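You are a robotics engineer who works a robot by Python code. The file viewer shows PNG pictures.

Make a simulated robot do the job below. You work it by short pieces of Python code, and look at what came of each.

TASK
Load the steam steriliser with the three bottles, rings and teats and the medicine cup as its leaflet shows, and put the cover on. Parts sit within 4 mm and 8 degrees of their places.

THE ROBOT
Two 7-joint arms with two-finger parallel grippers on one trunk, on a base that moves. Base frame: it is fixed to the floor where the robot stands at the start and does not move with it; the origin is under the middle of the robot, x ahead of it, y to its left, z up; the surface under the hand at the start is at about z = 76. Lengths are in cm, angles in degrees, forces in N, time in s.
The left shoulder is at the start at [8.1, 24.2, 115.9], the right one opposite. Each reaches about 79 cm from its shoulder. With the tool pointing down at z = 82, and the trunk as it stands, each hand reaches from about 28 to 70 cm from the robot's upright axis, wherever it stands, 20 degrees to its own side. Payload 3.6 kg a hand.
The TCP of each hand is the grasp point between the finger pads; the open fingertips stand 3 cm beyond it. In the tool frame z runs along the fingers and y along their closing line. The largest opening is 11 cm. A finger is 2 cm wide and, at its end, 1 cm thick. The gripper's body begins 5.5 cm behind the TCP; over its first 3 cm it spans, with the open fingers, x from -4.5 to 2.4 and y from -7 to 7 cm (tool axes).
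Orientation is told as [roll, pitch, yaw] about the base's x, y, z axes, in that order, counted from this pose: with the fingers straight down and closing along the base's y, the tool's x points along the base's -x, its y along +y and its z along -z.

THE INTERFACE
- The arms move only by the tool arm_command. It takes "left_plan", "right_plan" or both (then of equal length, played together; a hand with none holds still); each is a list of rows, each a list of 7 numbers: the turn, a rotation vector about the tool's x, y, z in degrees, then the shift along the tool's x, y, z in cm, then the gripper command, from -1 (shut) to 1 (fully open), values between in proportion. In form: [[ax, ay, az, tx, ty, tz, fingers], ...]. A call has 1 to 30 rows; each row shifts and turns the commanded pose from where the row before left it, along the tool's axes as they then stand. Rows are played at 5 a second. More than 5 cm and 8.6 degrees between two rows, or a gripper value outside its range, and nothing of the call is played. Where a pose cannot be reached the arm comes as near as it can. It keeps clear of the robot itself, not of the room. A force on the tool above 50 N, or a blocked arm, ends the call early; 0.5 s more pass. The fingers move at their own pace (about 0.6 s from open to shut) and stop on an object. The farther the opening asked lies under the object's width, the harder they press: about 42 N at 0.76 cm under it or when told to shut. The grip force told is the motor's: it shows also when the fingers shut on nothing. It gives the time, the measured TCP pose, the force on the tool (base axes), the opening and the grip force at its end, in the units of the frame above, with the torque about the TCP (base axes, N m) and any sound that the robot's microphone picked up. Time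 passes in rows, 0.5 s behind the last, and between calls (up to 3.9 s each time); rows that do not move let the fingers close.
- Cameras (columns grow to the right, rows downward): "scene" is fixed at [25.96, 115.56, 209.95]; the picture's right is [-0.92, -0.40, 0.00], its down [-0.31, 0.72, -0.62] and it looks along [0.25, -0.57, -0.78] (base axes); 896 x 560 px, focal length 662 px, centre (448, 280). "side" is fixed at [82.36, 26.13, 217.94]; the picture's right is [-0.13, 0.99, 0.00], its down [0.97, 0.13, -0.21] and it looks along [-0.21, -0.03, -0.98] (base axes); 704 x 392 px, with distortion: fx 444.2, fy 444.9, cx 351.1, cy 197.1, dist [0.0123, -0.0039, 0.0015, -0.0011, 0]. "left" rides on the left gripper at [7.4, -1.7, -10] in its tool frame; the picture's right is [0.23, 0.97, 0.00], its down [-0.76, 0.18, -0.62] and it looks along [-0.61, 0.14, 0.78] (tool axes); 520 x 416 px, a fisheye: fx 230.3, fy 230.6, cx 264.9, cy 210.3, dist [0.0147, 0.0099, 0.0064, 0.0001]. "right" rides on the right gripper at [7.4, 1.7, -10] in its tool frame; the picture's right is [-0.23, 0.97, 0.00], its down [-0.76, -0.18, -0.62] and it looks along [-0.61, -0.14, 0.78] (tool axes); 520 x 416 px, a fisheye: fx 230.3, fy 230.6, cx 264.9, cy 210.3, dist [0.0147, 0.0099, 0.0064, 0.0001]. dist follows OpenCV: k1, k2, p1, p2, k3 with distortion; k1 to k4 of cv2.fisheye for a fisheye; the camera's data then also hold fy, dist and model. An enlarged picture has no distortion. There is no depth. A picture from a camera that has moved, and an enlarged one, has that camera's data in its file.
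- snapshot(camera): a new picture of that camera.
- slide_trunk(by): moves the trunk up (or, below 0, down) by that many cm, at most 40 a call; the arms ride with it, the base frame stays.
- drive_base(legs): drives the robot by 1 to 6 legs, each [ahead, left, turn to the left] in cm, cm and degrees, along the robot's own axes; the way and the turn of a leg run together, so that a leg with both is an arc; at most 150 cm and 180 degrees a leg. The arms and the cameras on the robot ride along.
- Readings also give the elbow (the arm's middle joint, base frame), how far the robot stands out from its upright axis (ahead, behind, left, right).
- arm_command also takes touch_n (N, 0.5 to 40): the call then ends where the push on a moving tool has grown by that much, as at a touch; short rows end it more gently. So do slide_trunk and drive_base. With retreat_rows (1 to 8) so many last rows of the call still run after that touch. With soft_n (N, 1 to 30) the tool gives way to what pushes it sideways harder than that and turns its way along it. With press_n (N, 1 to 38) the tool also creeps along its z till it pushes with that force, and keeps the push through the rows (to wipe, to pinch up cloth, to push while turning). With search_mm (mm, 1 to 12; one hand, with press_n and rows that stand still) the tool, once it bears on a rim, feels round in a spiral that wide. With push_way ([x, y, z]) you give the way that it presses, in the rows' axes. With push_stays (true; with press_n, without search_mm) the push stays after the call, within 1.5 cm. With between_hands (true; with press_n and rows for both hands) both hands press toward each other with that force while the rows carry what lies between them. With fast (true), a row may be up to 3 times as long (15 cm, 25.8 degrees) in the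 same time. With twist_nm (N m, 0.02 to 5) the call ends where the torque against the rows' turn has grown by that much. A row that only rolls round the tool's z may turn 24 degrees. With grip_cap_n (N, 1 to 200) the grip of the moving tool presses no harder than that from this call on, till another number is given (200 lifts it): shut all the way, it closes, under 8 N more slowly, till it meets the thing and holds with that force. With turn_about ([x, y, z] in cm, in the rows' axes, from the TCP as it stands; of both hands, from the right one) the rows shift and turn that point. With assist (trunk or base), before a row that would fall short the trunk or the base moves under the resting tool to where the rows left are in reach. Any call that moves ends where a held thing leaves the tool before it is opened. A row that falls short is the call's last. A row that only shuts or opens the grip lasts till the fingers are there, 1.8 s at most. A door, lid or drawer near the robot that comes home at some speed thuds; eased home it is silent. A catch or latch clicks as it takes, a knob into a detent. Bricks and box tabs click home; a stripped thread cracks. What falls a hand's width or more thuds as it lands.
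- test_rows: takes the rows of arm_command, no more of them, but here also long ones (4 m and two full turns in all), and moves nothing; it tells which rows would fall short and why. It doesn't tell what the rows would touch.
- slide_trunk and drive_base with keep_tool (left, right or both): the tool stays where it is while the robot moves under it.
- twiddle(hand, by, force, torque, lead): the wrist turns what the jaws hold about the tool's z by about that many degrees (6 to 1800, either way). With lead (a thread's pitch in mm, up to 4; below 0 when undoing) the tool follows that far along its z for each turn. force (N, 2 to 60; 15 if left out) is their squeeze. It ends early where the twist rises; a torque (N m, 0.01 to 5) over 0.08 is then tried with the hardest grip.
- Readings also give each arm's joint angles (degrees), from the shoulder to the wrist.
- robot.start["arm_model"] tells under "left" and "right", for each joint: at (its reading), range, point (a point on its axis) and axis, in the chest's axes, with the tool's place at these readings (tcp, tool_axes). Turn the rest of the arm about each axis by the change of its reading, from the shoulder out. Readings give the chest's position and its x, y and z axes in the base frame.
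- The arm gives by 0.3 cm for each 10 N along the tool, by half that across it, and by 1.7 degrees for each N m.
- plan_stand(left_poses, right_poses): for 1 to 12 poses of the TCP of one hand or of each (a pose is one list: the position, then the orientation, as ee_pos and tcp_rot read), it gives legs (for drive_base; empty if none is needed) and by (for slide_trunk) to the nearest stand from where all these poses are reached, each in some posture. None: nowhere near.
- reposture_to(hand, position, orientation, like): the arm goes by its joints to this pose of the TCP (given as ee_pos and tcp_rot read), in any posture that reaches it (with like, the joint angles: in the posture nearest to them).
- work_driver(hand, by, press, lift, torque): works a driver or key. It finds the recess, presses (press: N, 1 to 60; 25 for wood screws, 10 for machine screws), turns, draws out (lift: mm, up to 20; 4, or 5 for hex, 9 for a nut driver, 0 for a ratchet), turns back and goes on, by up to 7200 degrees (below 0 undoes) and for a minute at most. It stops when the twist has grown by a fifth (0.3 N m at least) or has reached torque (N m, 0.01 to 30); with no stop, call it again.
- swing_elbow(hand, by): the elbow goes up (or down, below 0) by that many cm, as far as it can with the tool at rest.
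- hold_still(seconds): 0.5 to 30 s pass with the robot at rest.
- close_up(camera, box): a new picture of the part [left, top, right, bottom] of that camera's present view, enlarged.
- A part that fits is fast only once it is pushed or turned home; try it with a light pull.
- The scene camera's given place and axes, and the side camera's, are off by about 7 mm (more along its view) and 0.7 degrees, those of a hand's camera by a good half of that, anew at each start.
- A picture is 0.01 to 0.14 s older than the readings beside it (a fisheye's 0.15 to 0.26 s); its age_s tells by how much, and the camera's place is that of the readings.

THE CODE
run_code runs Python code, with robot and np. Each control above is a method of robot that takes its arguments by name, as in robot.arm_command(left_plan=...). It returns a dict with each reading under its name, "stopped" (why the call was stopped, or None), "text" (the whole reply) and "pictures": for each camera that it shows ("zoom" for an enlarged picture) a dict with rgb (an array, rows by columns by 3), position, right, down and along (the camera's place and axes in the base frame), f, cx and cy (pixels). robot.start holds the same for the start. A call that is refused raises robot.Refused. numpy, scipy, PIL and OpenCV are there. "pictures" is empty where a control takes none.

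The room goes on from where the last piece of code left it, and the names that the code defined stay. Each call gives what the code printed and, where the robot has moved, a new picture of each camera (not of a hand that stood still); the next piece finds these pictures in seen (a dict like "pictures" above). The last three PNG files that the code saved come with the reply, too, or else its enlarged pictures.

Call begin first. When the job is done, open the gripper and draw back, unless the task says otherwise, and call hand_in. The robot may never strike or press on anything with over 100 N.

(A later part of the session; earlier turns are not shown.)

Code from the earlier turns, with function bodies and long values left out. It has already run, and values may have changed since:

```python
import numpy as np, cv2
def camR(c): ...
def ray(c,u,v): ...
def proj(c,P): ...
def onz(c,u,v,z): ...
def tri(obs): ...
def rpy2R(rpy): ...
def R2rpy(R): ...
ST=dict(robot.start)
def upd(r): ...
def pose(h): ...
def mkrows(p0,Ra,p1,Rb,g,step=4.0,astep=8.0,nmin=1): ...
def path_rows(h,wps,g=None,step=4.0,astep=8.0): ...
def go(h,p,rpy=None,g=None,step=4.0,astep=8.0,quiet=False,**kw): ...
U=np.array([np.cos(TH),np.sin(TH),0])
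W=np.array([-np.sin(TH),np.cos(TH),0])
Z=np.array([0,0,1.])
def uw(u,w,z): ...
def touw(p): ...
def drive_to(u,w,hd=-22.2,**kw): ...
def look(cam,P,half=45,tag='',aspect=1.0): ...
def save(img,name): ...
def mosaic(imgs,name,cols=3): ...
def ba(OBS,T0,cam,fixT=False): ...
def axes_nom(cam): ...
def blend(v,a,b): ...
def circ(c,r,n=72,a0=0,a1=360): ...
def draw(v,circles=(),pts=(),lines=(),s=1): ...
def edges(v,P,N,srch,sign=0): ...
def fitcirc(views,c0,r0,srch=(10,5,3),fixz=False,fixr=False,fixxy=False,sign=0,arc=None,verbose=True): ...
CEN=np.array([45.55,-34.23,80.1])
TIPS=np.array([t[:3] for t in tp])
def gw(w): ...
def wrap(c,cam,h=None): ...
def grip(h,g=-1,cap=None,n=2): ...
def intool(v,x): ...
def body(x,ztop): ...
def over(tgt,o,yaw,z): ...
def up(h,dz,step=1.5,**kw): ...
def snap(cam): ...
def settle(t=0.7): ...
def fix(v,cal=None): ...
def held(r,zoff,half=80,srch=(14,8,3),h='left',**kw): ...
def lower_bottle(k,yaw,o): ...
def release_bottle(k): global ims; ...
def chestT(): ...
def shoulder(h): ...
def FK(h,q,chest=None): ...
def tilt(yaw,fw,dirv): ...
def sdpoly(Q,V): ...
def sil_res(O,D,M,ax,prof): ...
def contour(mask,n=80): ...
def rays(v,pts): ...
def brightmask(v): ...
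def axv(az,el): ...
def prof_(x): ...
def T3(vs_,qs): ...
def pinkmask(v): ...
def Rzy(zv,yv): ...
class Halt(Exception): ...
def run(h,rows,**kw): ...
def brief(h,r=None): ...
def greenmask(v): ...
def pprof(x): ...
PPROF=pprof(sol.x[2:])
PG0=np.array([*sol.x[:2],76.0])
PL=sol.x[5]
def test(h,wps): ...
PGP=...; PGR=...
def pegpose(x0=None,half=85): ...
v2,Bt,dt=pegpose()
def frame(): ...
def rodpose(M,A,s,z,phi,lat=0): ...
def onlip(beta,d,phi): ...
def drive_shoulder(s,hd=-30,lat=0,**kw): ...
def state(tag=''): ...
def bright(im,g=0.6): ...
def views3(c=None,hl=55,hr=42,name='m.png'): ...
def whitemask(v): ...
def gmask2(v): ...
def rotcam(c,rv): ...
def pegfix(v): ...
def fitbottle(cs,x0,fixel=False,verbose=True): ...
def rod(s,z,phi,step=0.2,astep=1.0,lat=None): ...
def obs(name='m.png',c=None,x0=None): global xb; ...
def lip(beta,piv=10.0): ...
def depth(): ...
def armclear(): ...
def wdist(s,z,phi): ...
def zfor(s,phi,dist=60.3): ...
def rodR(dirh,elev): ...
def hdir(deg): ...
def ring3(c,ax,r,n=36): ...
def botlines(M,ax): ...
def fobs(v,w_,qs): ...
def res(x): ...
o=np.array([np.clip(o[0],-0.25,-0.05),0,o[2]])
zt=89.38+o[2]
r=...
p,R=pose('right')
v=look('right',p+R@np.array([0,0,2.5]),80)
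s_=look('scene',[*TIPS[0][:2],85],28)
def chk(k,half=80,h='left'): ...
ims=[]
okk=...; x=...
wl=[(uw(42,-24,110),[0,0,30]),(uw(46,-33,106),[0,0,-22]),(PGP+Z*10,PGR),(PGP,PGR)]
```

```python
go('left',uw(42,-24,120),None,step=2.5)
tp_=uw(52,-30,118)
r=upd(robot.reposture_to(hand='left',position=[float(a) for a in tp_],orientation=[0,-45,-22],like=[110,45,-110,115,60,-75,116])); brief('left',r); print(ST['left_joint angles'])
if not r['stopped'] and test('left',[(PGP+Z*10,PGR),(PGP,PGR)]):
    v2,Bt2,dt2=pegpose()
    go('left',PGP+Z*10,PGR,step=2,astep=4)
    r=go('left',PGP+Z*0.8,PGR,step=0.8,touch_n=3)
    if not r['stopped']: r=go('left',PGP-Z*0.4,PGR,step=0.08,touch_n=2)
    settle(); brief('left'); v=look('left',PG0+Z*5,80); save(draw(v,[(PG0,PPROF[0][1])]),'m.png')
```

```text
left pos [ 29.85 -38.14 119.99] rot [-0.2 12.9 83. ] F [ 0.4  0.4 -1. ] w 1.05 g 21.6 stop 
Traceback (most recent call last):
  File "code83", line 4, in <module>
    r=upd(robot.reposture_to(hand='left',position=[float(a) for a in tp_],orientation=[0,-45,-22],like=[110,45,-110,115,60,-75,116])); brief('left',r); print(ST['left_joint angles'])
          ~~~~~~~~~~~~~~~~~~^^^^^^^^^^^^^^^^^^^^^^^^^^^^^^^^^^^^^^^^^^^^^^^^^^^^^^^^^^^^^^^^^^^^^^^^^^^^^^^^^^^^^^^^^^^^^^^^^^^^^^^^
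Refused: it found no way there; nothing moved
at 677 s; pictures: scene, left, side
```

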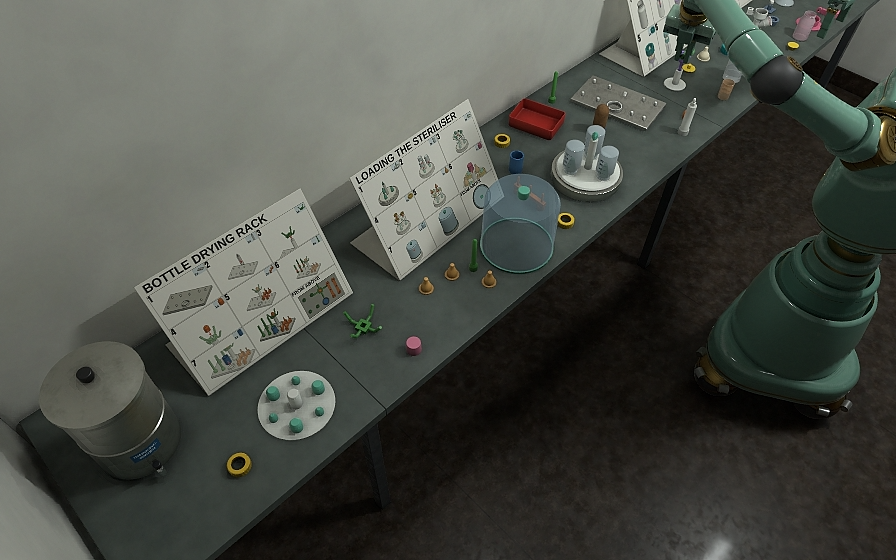

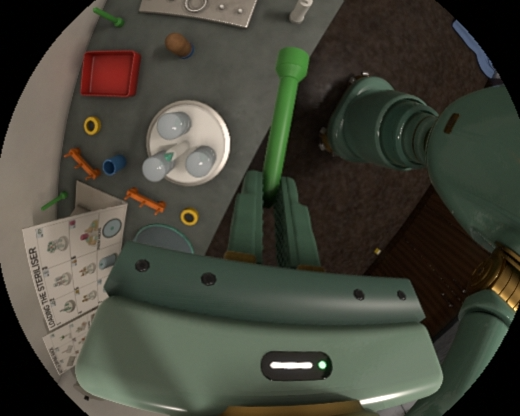

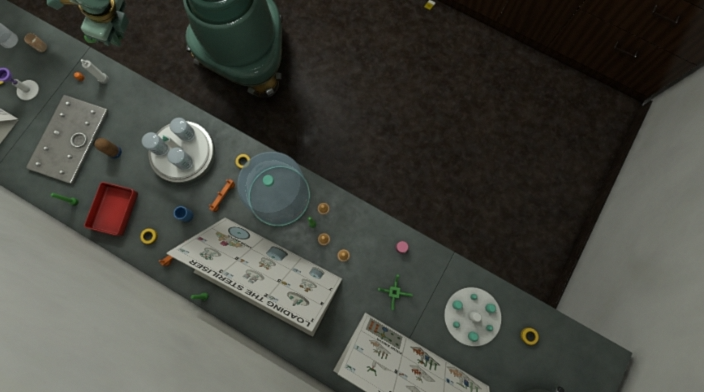

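```python
q0=np.array(ST['left_joint angles']); print(q0)
def show(qa,qb,n=6):
    for t in np.linspace(0,1,n):
        q=qa+(qb-qa)*t; p,R,P_=FK('left',q); print(q.round(0),touw(p).round(0),'peg',touw(p+R@Bt).round(0),'wrist',touw(P_[5]).round(0))
q1=np.array([130,58,-110,95,-40,10,0.]); q2=np.array([125,55,-105,100,60,-50,60.]); q3=np.array([120,50,-105,105,80,-75,110.])
show(q0,q1); print(); show(q1,q2); print(); show(q2,q3,3)
```

```text
[ 143.6   42.5 -119.9   78.2  -86.   109.   -80. ]
[ 144.   42. -120.   78.  -86.  109.  -80.] [ 42. -24. 120.] peg [ 45. -34. 114.] wrist [ 41. -20. 139.]
[ 141.   46. -118.   82.  -77.   89.  -64.] [ 45. -26. 119.] peg [ 50. -36. 116.] wrist [ 41. -19. 136.]
[ 138.   49. -116.   85.  -68.   69.  -48.] [ 47. -29. 120.] peg [ 54. -38. 120.] wrist [ 40. -18. 134.]
[ 135.   52. -114.   88.  -58.   50.  -32.] [ 50. -30. 122.] peg [ 58. -38. 125.] wrist [ 40. -18. 132.]
[ 133.   55. -112.   92.  -49.   30.  -16.] [ 51. -30. 125.] peg [ 61. -35. 130.] wrist [ 39. -17. 130.]
[ 130.   58. -110.   95.  -40.   10.    0.] [ 53. -28. 128.] peg [ 62. -29. 134.] wrist [ 38. -16. 129.]

[ 130.   58. -110.   95.  -40.   10.    0.] [ 53. -28. 128.] peg [ 62. -29. 134.] wrist [ 38. -16. 129.]
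[ 129.   57. -109.   96.  -20.   -2.   12.] [ 54. -28. 130.] peg [ 64. -26. 134.] wrist [ 38. -17. 128.]
[ 128.   57. -108.   97.    0.  -14.   24.] [ 55. -27. 131.] peg [ 66. -22. 131.] wrist [ 38. -18. 128.]
[ 127.   56. -107.   98.   20.  -26.   36.] [ 56. -25. 129.] peg [ 66. -20. 126.] wrist [ 38. -19. 128.]
[ 126.   56. -106.   99.   40.  -38.   48.] [ 56. -23. 126.] peg [ 64. -19. 118.] wrist [ 38. -20. 127.]
[ 125.   55. -105.  100.   60.  -50.   60.] [ 56. -23. 121.] peg [ 60. -21. 111.] wrist [ 38. -21. 127.]

[ 125.   55. -105.  100.   60.  -50.   60.] [ 56. -23. 121.] peg [ 60. -21. 111.] wrist [ 38. -21. 127.]
[ 122.   52. -105.  102.   70.  -62.   85.] [ 54. -24. 116.] peg [ 56. -25. 104.] wrist [ 37. -24. 125.]
[ 120.   50. -105.  105.   80.  -75.  110.] [ 51. -26. 110.] peg [ 52. -29.  99.] wrist [ 37. -26. 123.]
at 677 s; pictures: none, as the robot has not moved
```

```python
def repost(h,q):
    p,R,_=FK(h,q); r=upd(robot.reposture_to(hand=h,position=[float(a) for a in p],orientation=[float(a) for a in R2rpy(R)],like=[float(a) for a in q])); brief(h,r); print(ST[h+'_joint angles'])
    if r['stopped']: raise Halt(r['stopped'])
repost('left',q1); repost('left',q2)
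if test('left',[(PGP+Z*26,PGR),(PGP+Z*10,PGR),(PGP,PGR)]):
    go('left',PGP+Z*26,PGR,step=2,astep=5)
    go('left',PGP+Z*10,PGR,step=2,astep=4)
    v2,Bt2,dt2=pegpose()
    r=go('left',PGP+Z*0.8,PGR,step=0.8,touch_n=3)
    if not r['stopped']: r=go('left',PGP-Z*0.4,PGR,step=0.08,touch_n=2)
    settle(); brief('left'); v=look('left',PG0+Z*5,80); save(draw(v,[(PG0,PPROF[0][1])]),'m.png')
```

```text
left pos [ 38.06 -46.26 127.87] rot [  86.6   51.2 -154.5] F [-0.5  0.8 -0.9] w 1.04 g 21.5 stop 
[130.2, 58.2, -109.9, 95.1, -41.7, 10.3, 1.7]
Traceback (most recent call last):
  File "code85", line 5, in <module>
    repost('left',q1); repost('left',q2)
                       ~~~~~~^^^^^^^^^^^
  File "code85", line 3, in repost
    p,R,_=FK(h,q); r=upd(robot.reposture_to(hand=h,position=[float(a) for a in p],orientation=[float(a) for a in R2rpy(R)],like=[float(a) for a in q])); brief(h,r); print(ST[h+'_joint angles'])
                         ~~~~~~~~~~~~~~~~~~^^^^^^^^^^^^^^^^^^^^^^^^^^^^^^^^^^^^^^^^^^^^^^^^^^^^^^^^^^^^^^^^^^^^^^^^^^^^^^^^^^^^^^^^^^^^^^^^^^^^^^^^^^^
Refused: it found no way there; nothing moved
at 680 s; pictures: scene, left, side
```

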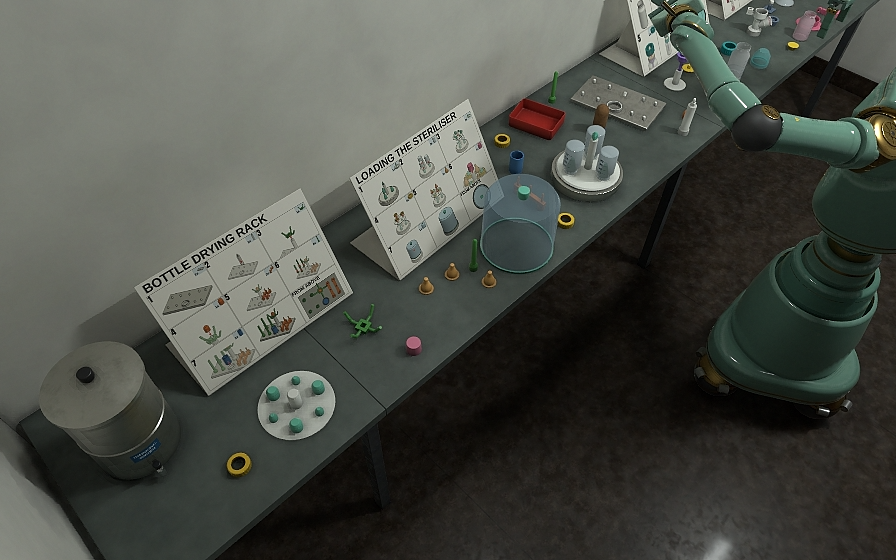

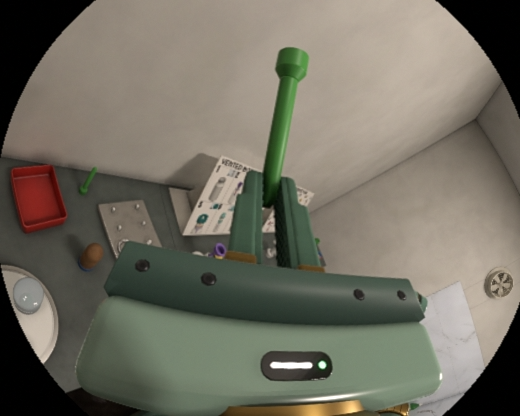

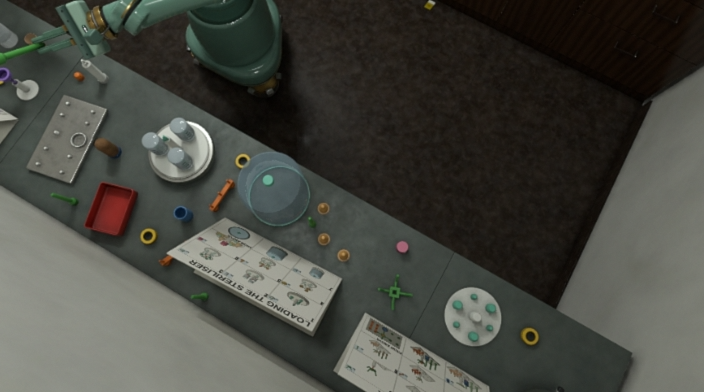

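```python
qa=np.array(ST['left_joint angles']); wl=[FK('left',qa+(q2-qa)*t)[:2] for t in np.linspace(0.1,1,10)]
if test('left',wl+[(PGP+Z*26,PGR),(PGP+Z*10,PGR),(PGP,PGR)]):
    r=run('left',path_rows('left',wl,step=2,astep=5)); brief('left',r); print(ST['left_joint angles'])
    go('left',PGP+Z*26,PGR,step=2,astep=5); print(ST['left_joint angles'])
    go('left',PGP+Z*10,PGR,step=2,astep=4)
    v2,Bt2,dt2=pegpose()
    r=go('left',PGP+Z*0.8,PGR,step=0.8,touch_n=3)
    if not r['stopped']: r=go('left',PGP-Z*0.4,PGR,step=0.08,touch_n=2)
    settle(); brief('left'); v=look('left',PG0+Z*5,80); save(draw(v,[(PG0,PPROF[0][1])]),'m.png')
```

```text
every row is in reach
left pos [ 42.82 -42.06 121.32] rot [ 41.2 -65.7 -71.7] F [0.  0.  0.5] w 1.04 g 21.4 stop 
[135.3, 53.0, -118.6, 100.3, 58.5, -44.4, 65.1]
left pos [ 36.53 -51.29 113.44] rot [ -0.5 -57.1 -21.5] F [-1.4  1.   0.1] w 1.04 g 21.2 stop 
[129.1, 36.8, -116.0, 103.4, 71.5, -67.3, 101.6]
left pos [ 36.42 -51.43  97.54] rot [ -0.5 -57.2 -21.7] F [-0.6 -0.5 -1.3] w 1.04 g 21.0 stop 
peg [-6.12 -0.08  0.54  0.1 ] B [8.51 0.01 8.9 ] d [0.78 0.   0.63] err 0.021
left pos [ 36.25 -50.94  88.38] rot [ -0.3 -57.2 -21.8] F [-0.5  1.  -0.4] w 1.04 g 21.6 stop 
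left pos [ 36.43 -51.14  87.61] rot [ -0.3 -57.2 -21.8] F [ 0.9 -0.2  0.4] w 1.04 g 21.0 stop stopped in row 15 (left hand): the force on the tool changed by as much as was asked; the 
left pos [ 36.46 -51.13  87.6 ] rot [ -0.4 -57.2 -21.8] F [ 0.4 -1.   0.2] w 1.04 g 21.6 stop
at 699 s; pictures: scene, left, side, m.png
```

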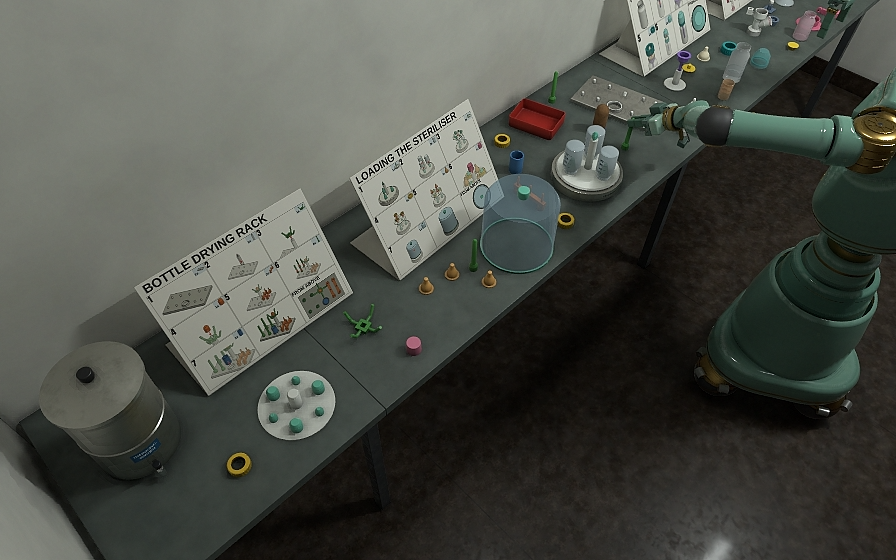

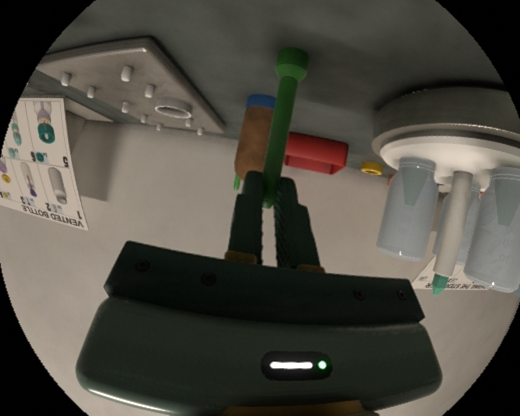

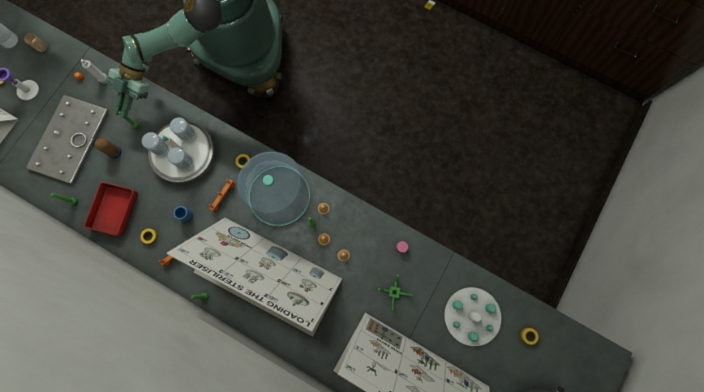

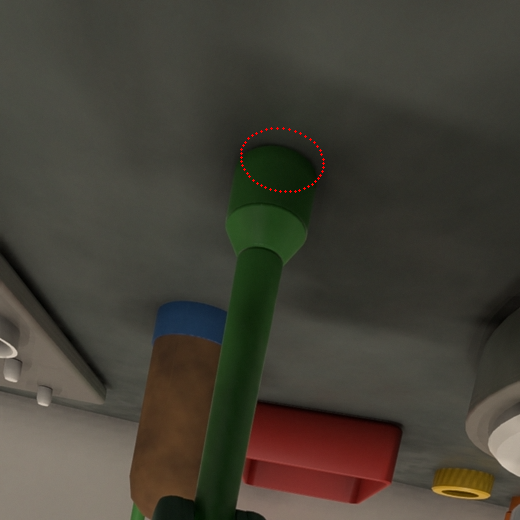

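```python
r=up('left',-0.5,0.05,touch_n=3.2); settle(); brief('left')
ims=[look('left',PG0+Z*5,80)]
grip('left',gw(1.6),n=2); settle(); ims.append(look('left',PG0+Z*5,80))
grip('left',gw(3.5),n=2); settle(); ims.append(look('left',PG0+Z*5,80))
mosaic([draw(a,[(PG0,PPROF[0][1]),(PG0+Z*(PL-0.6),0.6)]) for a in ims],'m.png')
```

```text
left pos [ 36.46 -51.16  87.61] rot [ -0.4 -57.2 -21.8] F [ 0.6  0.2 -0.5] w 1.04 g 21.6 stop stopped in row 5 (left hand): the force on the tool changed by as much as was asked; the c
left pos [ 36.47 -51.15  87.6 ] rot [ -0.4 -57.2 -21.7] F [-0.2  0.7  0.5] w 1.04 g 21.3 stop 
left pos [ 36.37 -51.18  87.49] rot [ -0.4 -57.2 -21.7] F [ 0.2  0.1 -0.2] w 1.55 g 0.2 stop 
left pos [ 36.45 -51.3   87.52] rot [ -0.4 -57.1 -21.9] F [ 0.3 -0.5  0.1] w 3.45 g 0.1 stop
at 704 s; pictures: scene, left, side, m.png
```

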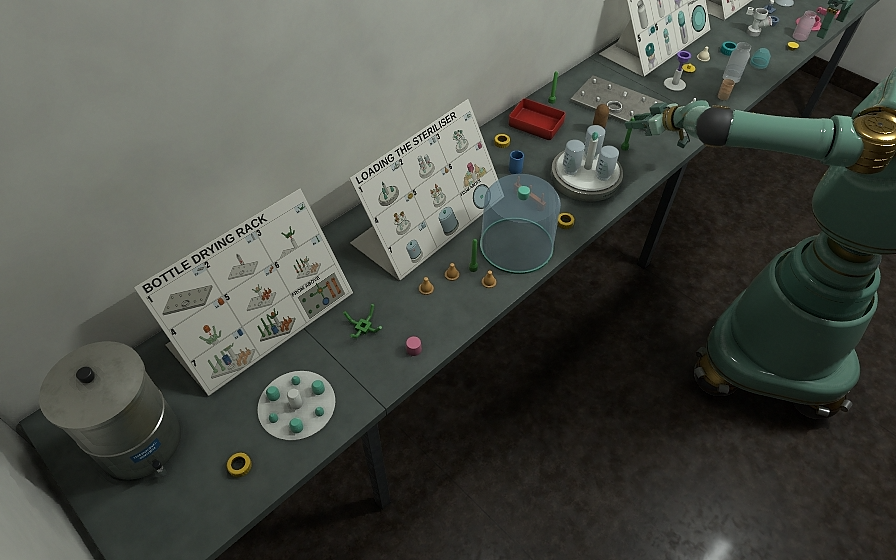

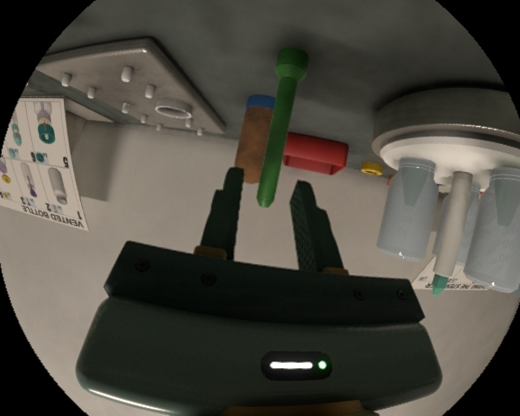

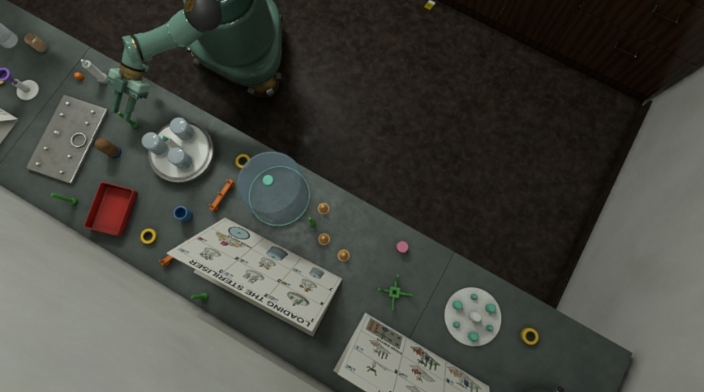

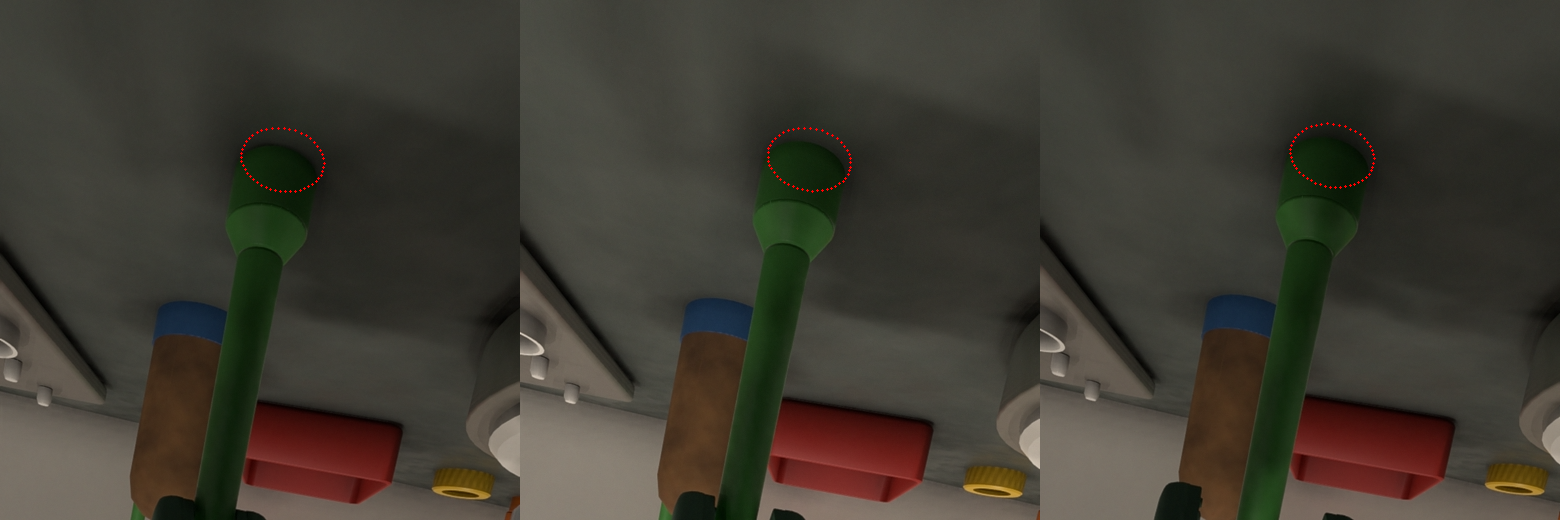

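```python
p,R=pose('left'); go('left',p-R[:,2]*7,None,step=0.8); go('left',uw(46,-32,108),[0,0,-22],step=2.5,astep=5)
drive_to(4,-28); settle()
vs3=[]
for y in (-22,-112,38):
    go('left',uw(55,-14.5,102),[0,0,y],g=1,quiet=True); settle(); vs3.append(look('left',CEN+Z*10,70))
xs=[fitcirc(vs3,[*t[:2],89.35],2.52,srch=(8,5,3),sign=-1) for t in TIPS]
for x,t in zip(xs,TIPS): print(x[:2]-t[:2])
shd=fitcirc(vs3,[*CEN[:2],90.5],1.0,srch=(5,3,3))
def trikey(ang,r,z): return np.array([[CEN[0]+r*np.cos(np.radians(ang+120*k)),CEN[1]+r*np.sin(np.radians(ang+120*k)),z] for k in range(4)])
mosaic([draw(v,[(x[:3],x[3]) for x in xs],lines=[trikey(98,0.9,90.5),trikey(98,0.9,91.9)]) for v in vs3],'m.png')
```

```text
left pos [ 31.01 -48.92  91.37] rot [ -0.4 -57.1 -21.9] F [0.4 0.5 0.1] w 3.45 g 0.1 stop 
left pos [ 30.24 -47.07 107.84] rot [  0.2  -0.3 -21.9] F [-1.4 -0.5 -0.6] w 3.45 g 0.0 stop 
base [  4.02 -28.4 ] -22.5 None
circle [ 40.42 -32.25  89.57   2.48] n 233 med 0.018
circle [ 46.19 -39.46  89.45   2.51] n 218 med 0.02
circle [ 49.76 -30.85  89.44   2.51] n 228 med 0.021
[-0.11 -0.06]
[-0.1   0.11]
[-0.04  0.04]
circle [ 45.55 -34.21  90.77   1.09] n 220 med 0.017
at 723 s; pictures: scene, right, left, side, m.png
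```

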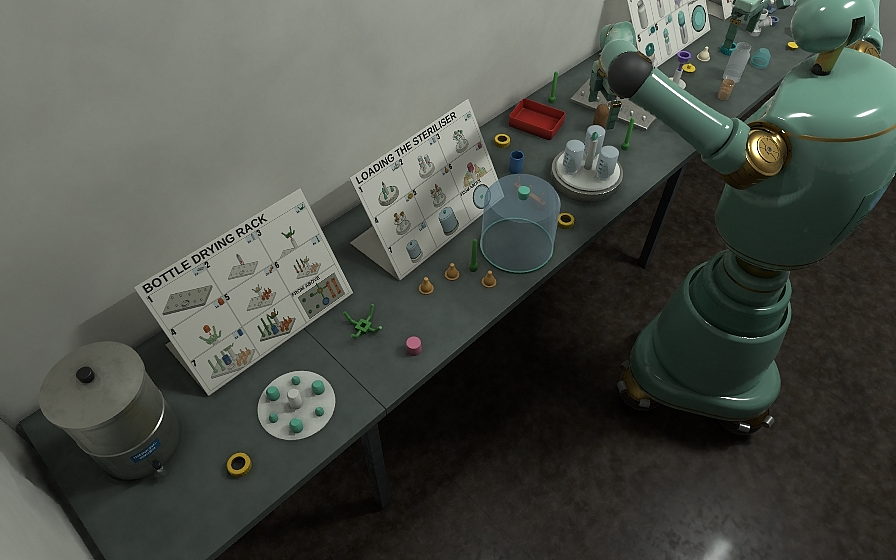

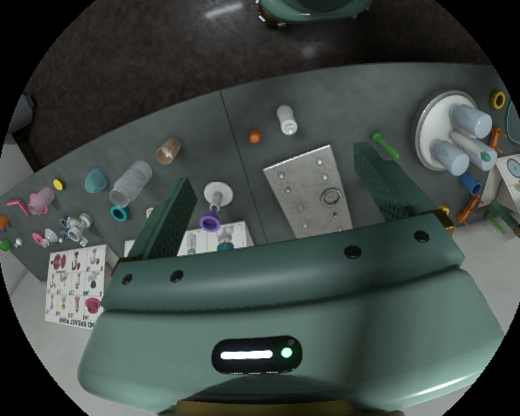

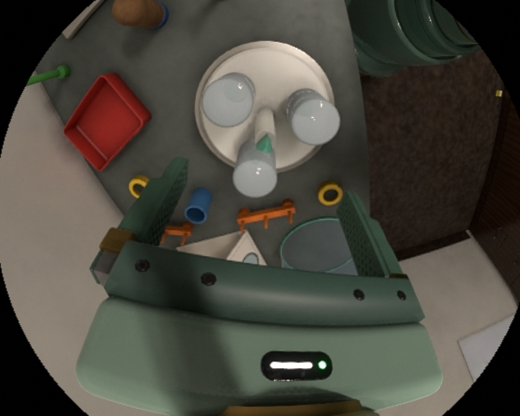

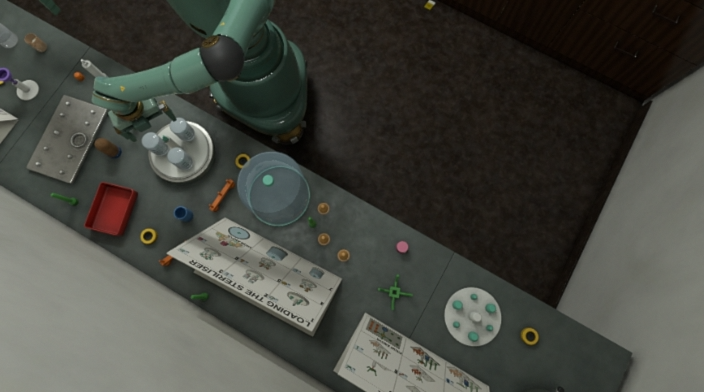

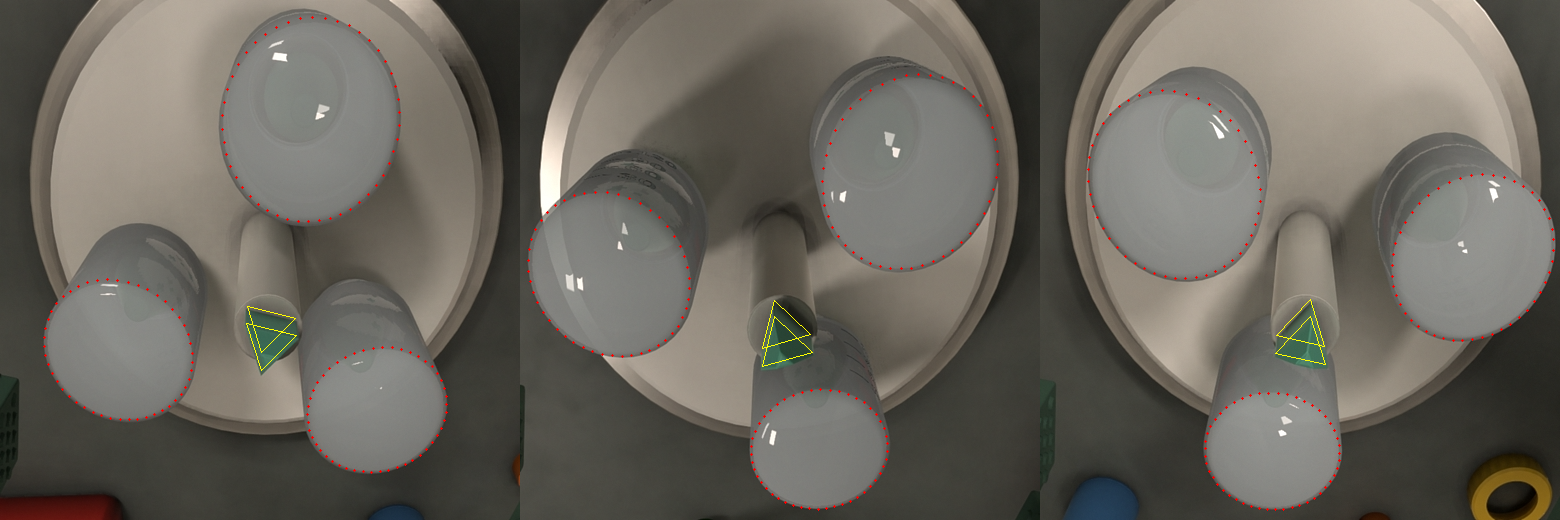

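```python
go('left',uw(48,-14,110),[0,0,-22],step=3)
drive_to(4,30); drive_to(4,74); settle()
TR=np.array([84.3,64.1,79.]); vtr=[]; vra=[]; RA=np.array([87.6,81.0,77.])
for p,y in (((52,91,98),-22),((52,91,98),-112),((50,93,98),38),((52,91,98),-202)):
    go('left',uw(*p),[0,0,y],quiet=True); settle(); vtr.append(look('left',TR,70))
mosaic([a['rgb'] for a in vtr],'m.png',2)
```

```text
left pos [ 39.43 -31.19 109.9 ] rot [  0.1  -0.4 -22. ] F [ 0.  -0.4 -0.8] w 10.95 g 0.0 stop 
base [ 3.38 31.39] -21.5 None
base [ 4.26 73.91] -22.2 None
left pos [82.03 66.28 98.06] rot [ 0.5  0.3 82.2] F [-0.2 -0.6 -1.1] w 10.95 g 0.1 stop short
   > left hand out of reach, approached as far as the arm can: row 7 (row 7: joint 3, 7 at its end (1 is at the shoulder); short by 0.2 cm and 7.0 degrees)
Traceback (most recent call last):
  File "code89", line 6, in <module>
    go('left',uw(*p),[0,0,y],quiet=True); settle(); vtr.append(look('left',TR,70))
    ~~^^^^^^^^^^^^^^^^^^^^^^^^^^^^^^^^^^
  File "code8", line 38, in go
    r=run(h,path_rows(h,[(p,rpy)],g,step,astep),**kw)
  File "code53", line 11, in run
    brief(h,r); raise Halt(r['stopped'])
                ^^^^^^^^^^^^^^^^^^^^^^^^
Halt: short
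at 746 s; pictures: scene, right, left, side, 902_zoom.png, 906_zoom.png, 910_zoom.png
```

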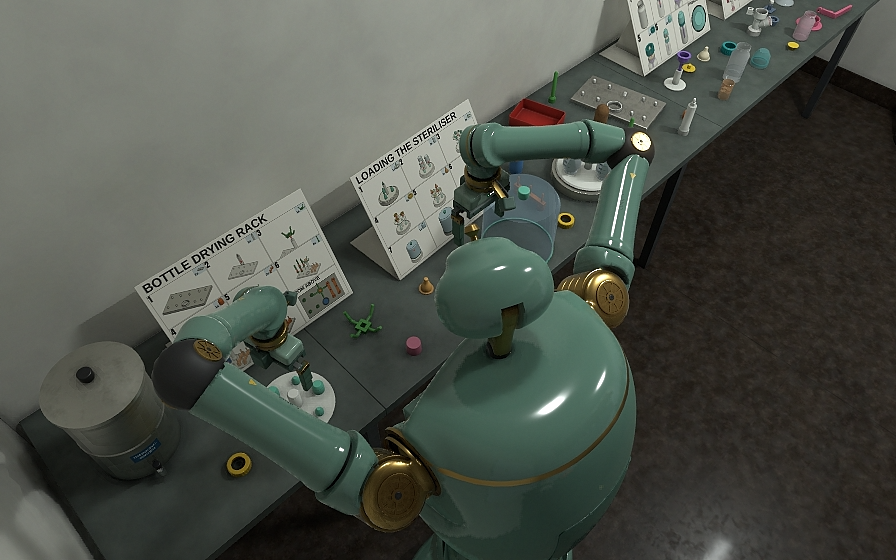

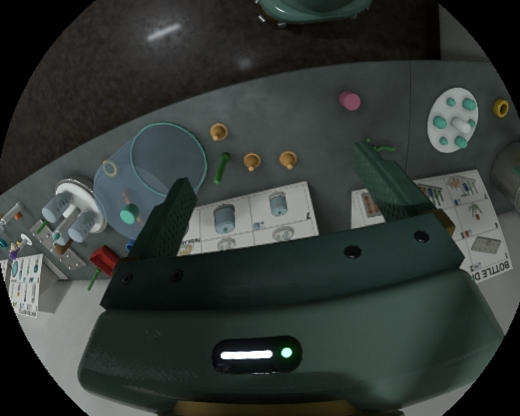

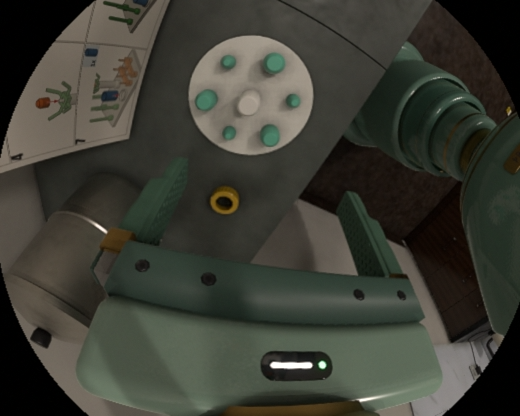

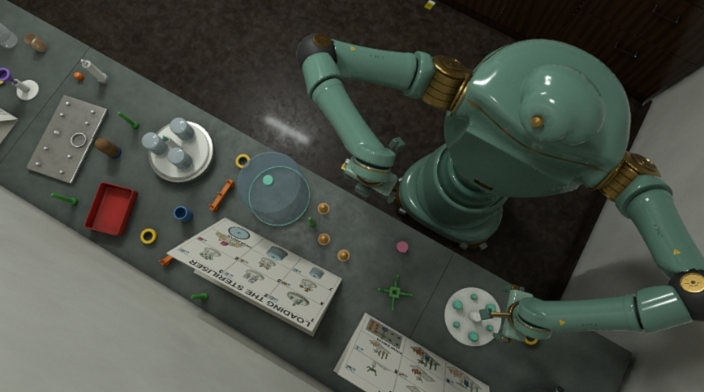

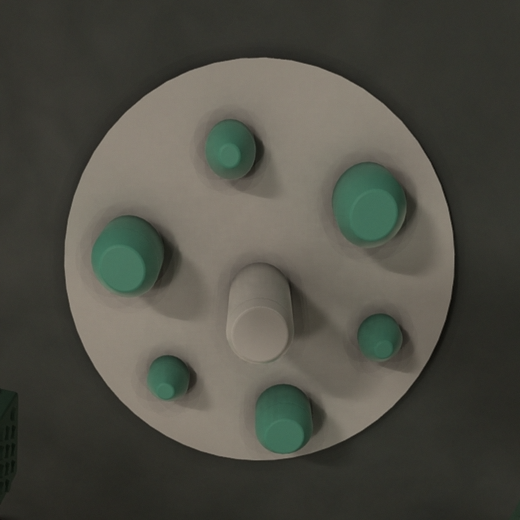

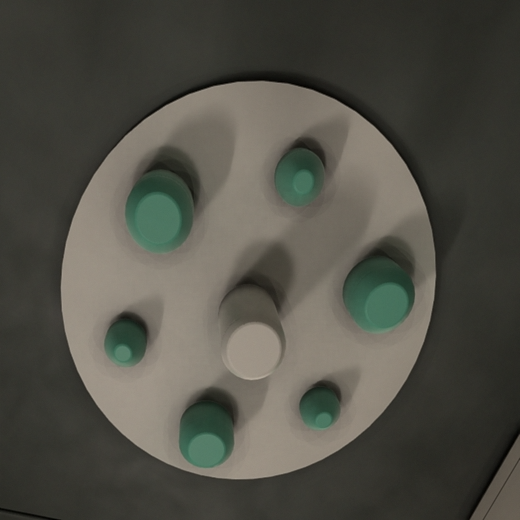

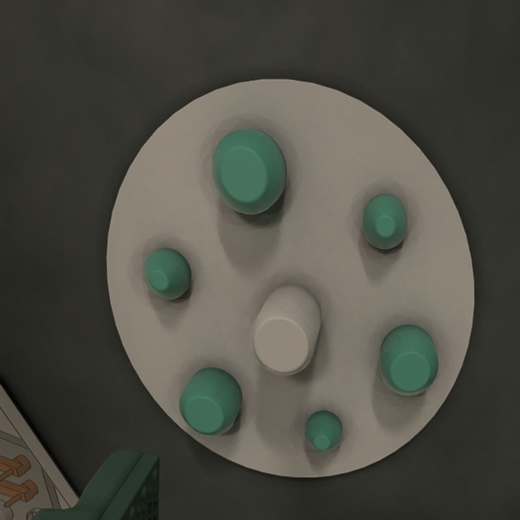

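```python
print(touw(np.array(ST['left_elbow'])),ST['stands out'])
settle(); vra=[look('left',RA,35)]
go('left',uw(52,91,98),[0,0,10],quiet=True); go('left',uw(50,97,98),[0,0,-22],quiet=True); settle(); vra.append(look('left',RA,35)); print(ST['left_joint angles'],touw(np.array(ST['left_elbow'])))
hub,e=T3(vtr,[(260,333),(253,349),(282,344)]); print('hub',hub,e)
hubc=fitcirc(vtr,hub,1.0,srch=(6,4,3))
disc=fitcirc(vtr,[*hub[:2],76.3],8.3,srch=(12,6,3),sign=-1)
def assoc(vs_,qsets,z):
    P0=[onz(fix(vs_[0]),*q,z) for q in qsets[0]]; out=[]
    for P_ in P0:
        ob=[]
        for v,qs in zip(vs_,qsets):
            pp=proj(fix(v),P_)[0]; q=min(qs,key=lambda q:np.linalg.norm(pp-q)); ob.append((fix(v),*q))
        out.append(tri(ob)[0])
    return out
big=assoc(vtr,[[(373,214),(123,267),(284,436)],[(157,218),(387,305),(206,450)],[(243,174),(410,371),(205,414)]],78.8)
small=assoc(vtr,[[(230,154),(381,346),(165,390)],[(302,181),(122,352),(323,420)],[(385,224),(159,280),(322,441)]],78.2)
BIG=[fitcirc(vtr,b,0.95,srch=(6,4,3),verbose=False) for b in big]; SM=[fitcirc(vtr,b,0.38,srch=(4,3,3),verbose=False) for b in small]
TC=np.mean([b[:2] for b in BIG+SM],0); print(TC)
for b in BIG+SM: print(b,np.linalg.norm(b[:2]-TC).round(2),np.degrees(np.arctan2(*(b[:2]-TC)[::-1])).round(1))
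bb=fitcirc(vtr,[*BIG[0][:2],76.35],1.4,srch=(6,4,3),fixxy=True,fixz=True,arc=[(-70,70)]); sb=fitcirc(vtr,[*SM[0][:2],76.35],0.95,srch=(6,4,3),fixxy=True,fixz=True,arc=[(-70,70)])
mosaic([draw(v,[(x[:3],x[3]) for x in BIG+SM+[hubc,disc,bb,sb]]) for v in vtr]+[a['rgb'] for a in vra],'m.png')
```

```text
[ 35.67 109.66 134.43] [53.7, 29.0, 43.1, 57.4]
[123.0, 48.8, -118.2, 114.0, 126.2, -89.0, 87.1] [ 33.59 119.71 124.25]
hub [84.26 63.99 81.32] [0.02, 0.03, 0.02]
circle [84.27 63.98 81.4   1.1 ] n 243 med 0.02
circle [84.29 63.98 76.41  8.59] n 270 med 0.017
[84.27 63.97]
[81.14 68.85 79.18  0.9 ] 5.79 122.7
[81.58 58.84 79.37  0.9 ] 5.79 -117.6
[90.06 64.26 79.36  0.91] 5.8 2.9
[78.47 63.69 78.43  0.39] 5.8 -177.2
[86.96 69.11 78.21  0.4 ] 5.8 62.4
[87.39 59.09 78.36  0.41] 5.8 -57.4
circle [81.14 68.85 76.35  1.36] n 132 med 0.019
circle [78.47 63.69 76.35  0.95] n 92 med 0.015
at 751 s; pictures: scene, left, side, m.png
```

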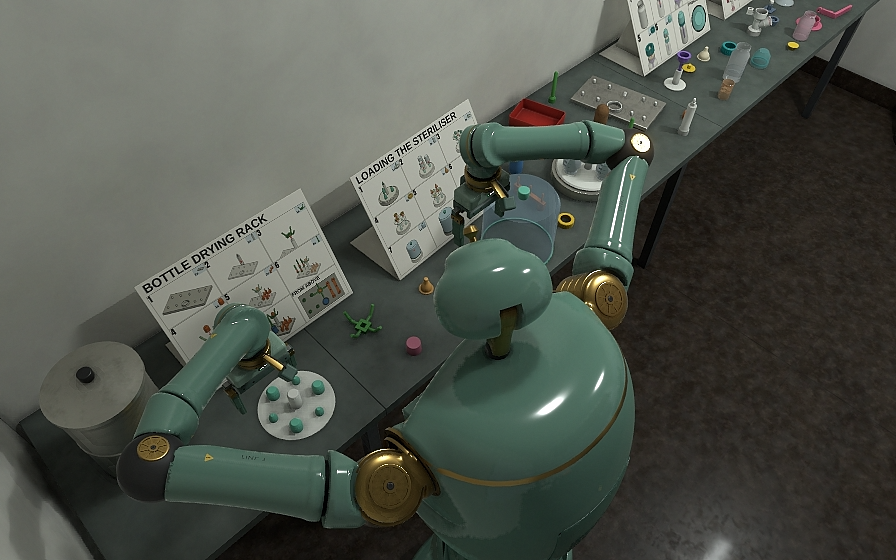

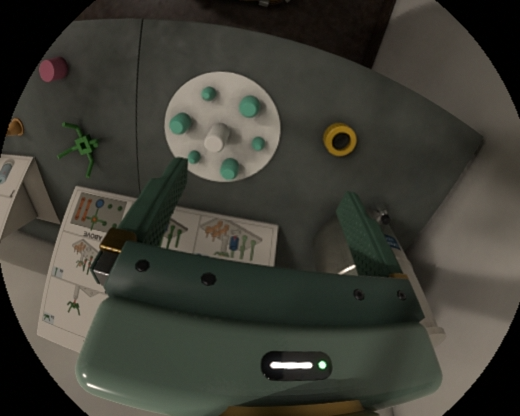

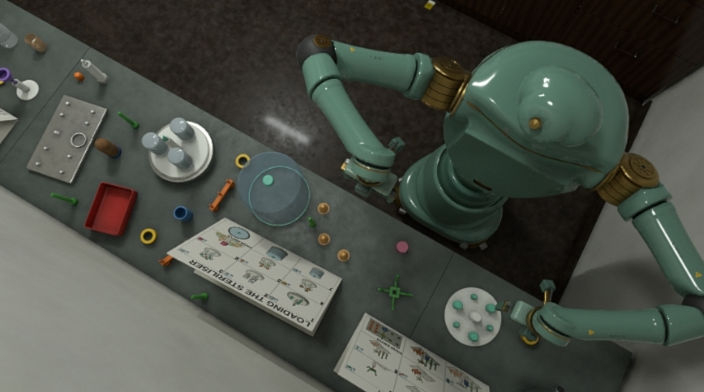

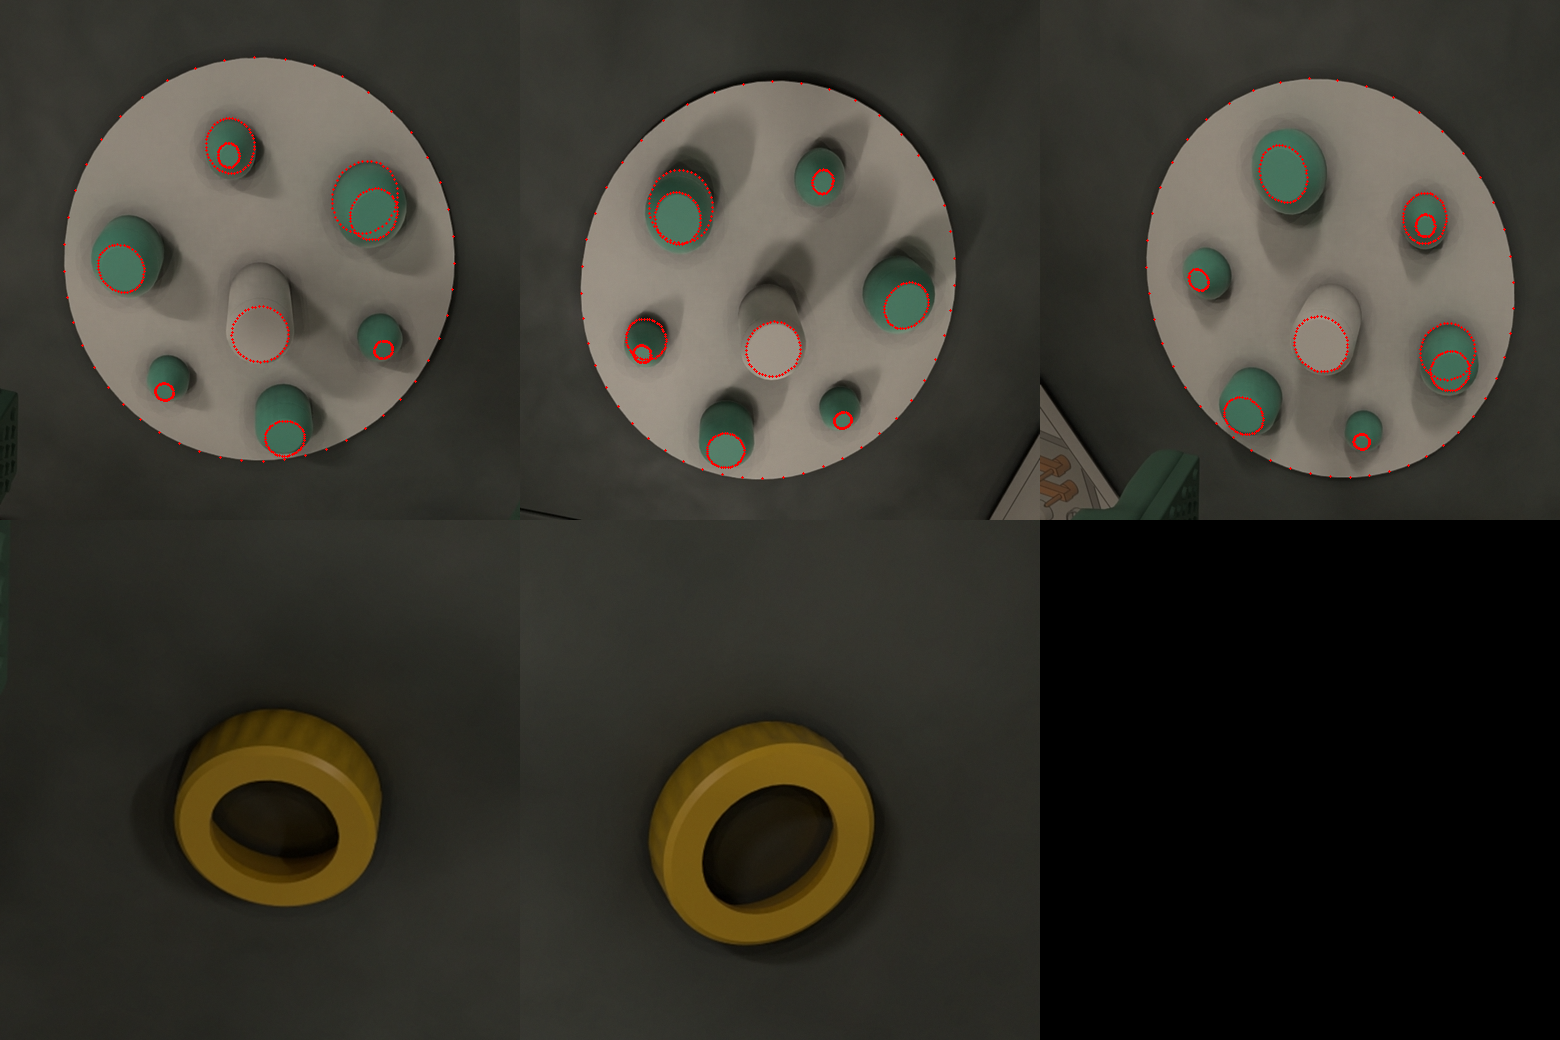

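```python
ra,e=T3(vra,[(275,831),(768,849)]); print(ra,e)
RAi=fitcirc(vra,ra,1.5,srch=(10,5,3),sign=1); RAo=fitcirc(vra,RAi[:3],2.3,srch=(8,5,3),sign=-1)
YG=-45; TG=np.array([*TC,81.4])
go('left',TG+Z*10,[0,0,YG],g=gw(4.6),step=2.5)
go('left',TG+Z*4.5,[0,0,YG],step=1.5); settle()
v=look('left',TG,60); x=fitcirc([v],hubc[:3],1.1,fixz=True,fixr=True,srch=(6,4,3)); print(x[:2]-TC)
r=go('left',TG,[0,0,YG],step=0.8,touch_n=4)
if not r['stopped']:
    grip('left',-1,cap=12,n=5); settle(); brief('left'); PT0,RT0=pose('left')
    v0=look('left',TG-Z*4,100)
    r=up('left',0.8,0.1,touch_n=6); settle(); brief('left')
    v1=look('left',TG-Z*4,100)
    mosaic([v['rgb'],draw(v0,[(x[:3],x[3]) for x in BIG+SM+[hubc,disc]]),draw(v1,[(x[:3]+Z*0.8,x[3]) for x in BIG+SM+[hubc,disc]])],'m.png')
```

```text
[87.68 81.26 77.55] [0.03, 0.03]
circle [87.7  81.27 77.6   1.51] n 180 med 0.024
circle [87.7  81.27 77.44  2.37] n 178 med 0.023
left pos [84.22 64.04 91.38] rot [ -0.2  -0.1 -45.3] F [-0.1 -0.1 -0.4] w 7.45 g 0.0 stop 
left pos [84.36 64.08 85.7 ] rot [  0.2   0.  -45. ] F [-0.3 -1.  -0.2] w 4.52 g 0.1 stop 
circle [84.31 63.97 81.4   1.1 ] n 83 med 0.012
[ 0.04 -0.  ]
left pos [84.36 63.9  81.55] rot [ -0.1   0.  -45. ] F [-0.1 -0.6 -0.7] w 4.52 g 0.0 stop 
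left pos [84.35 63.92 81.54] rot [ -0.1   0.1 -45. ] F [0.  0.6 1.9] w 2.64 g 8.4 stop 
left pos [84.35 63.92 81.54] rot [ -0.1   0.1 -45. ] F [0.3 1.  2.3] w 2.64 g 7.7 stop 
left pos [84.28 63.9  82.39] rot [ -0.1   0.1 -45. ] F [ 0.1 -0.3 -1. ] w 2.64 g 8.0 stop 
left pos [84.24 63.85 82.43] rot [ -0.1   0.1 -45. ] F [-0.5 -0.4 -0.8] w 2.64 g 8.0 stop
at 763 s; pictures: scene, left, side, m.png
```

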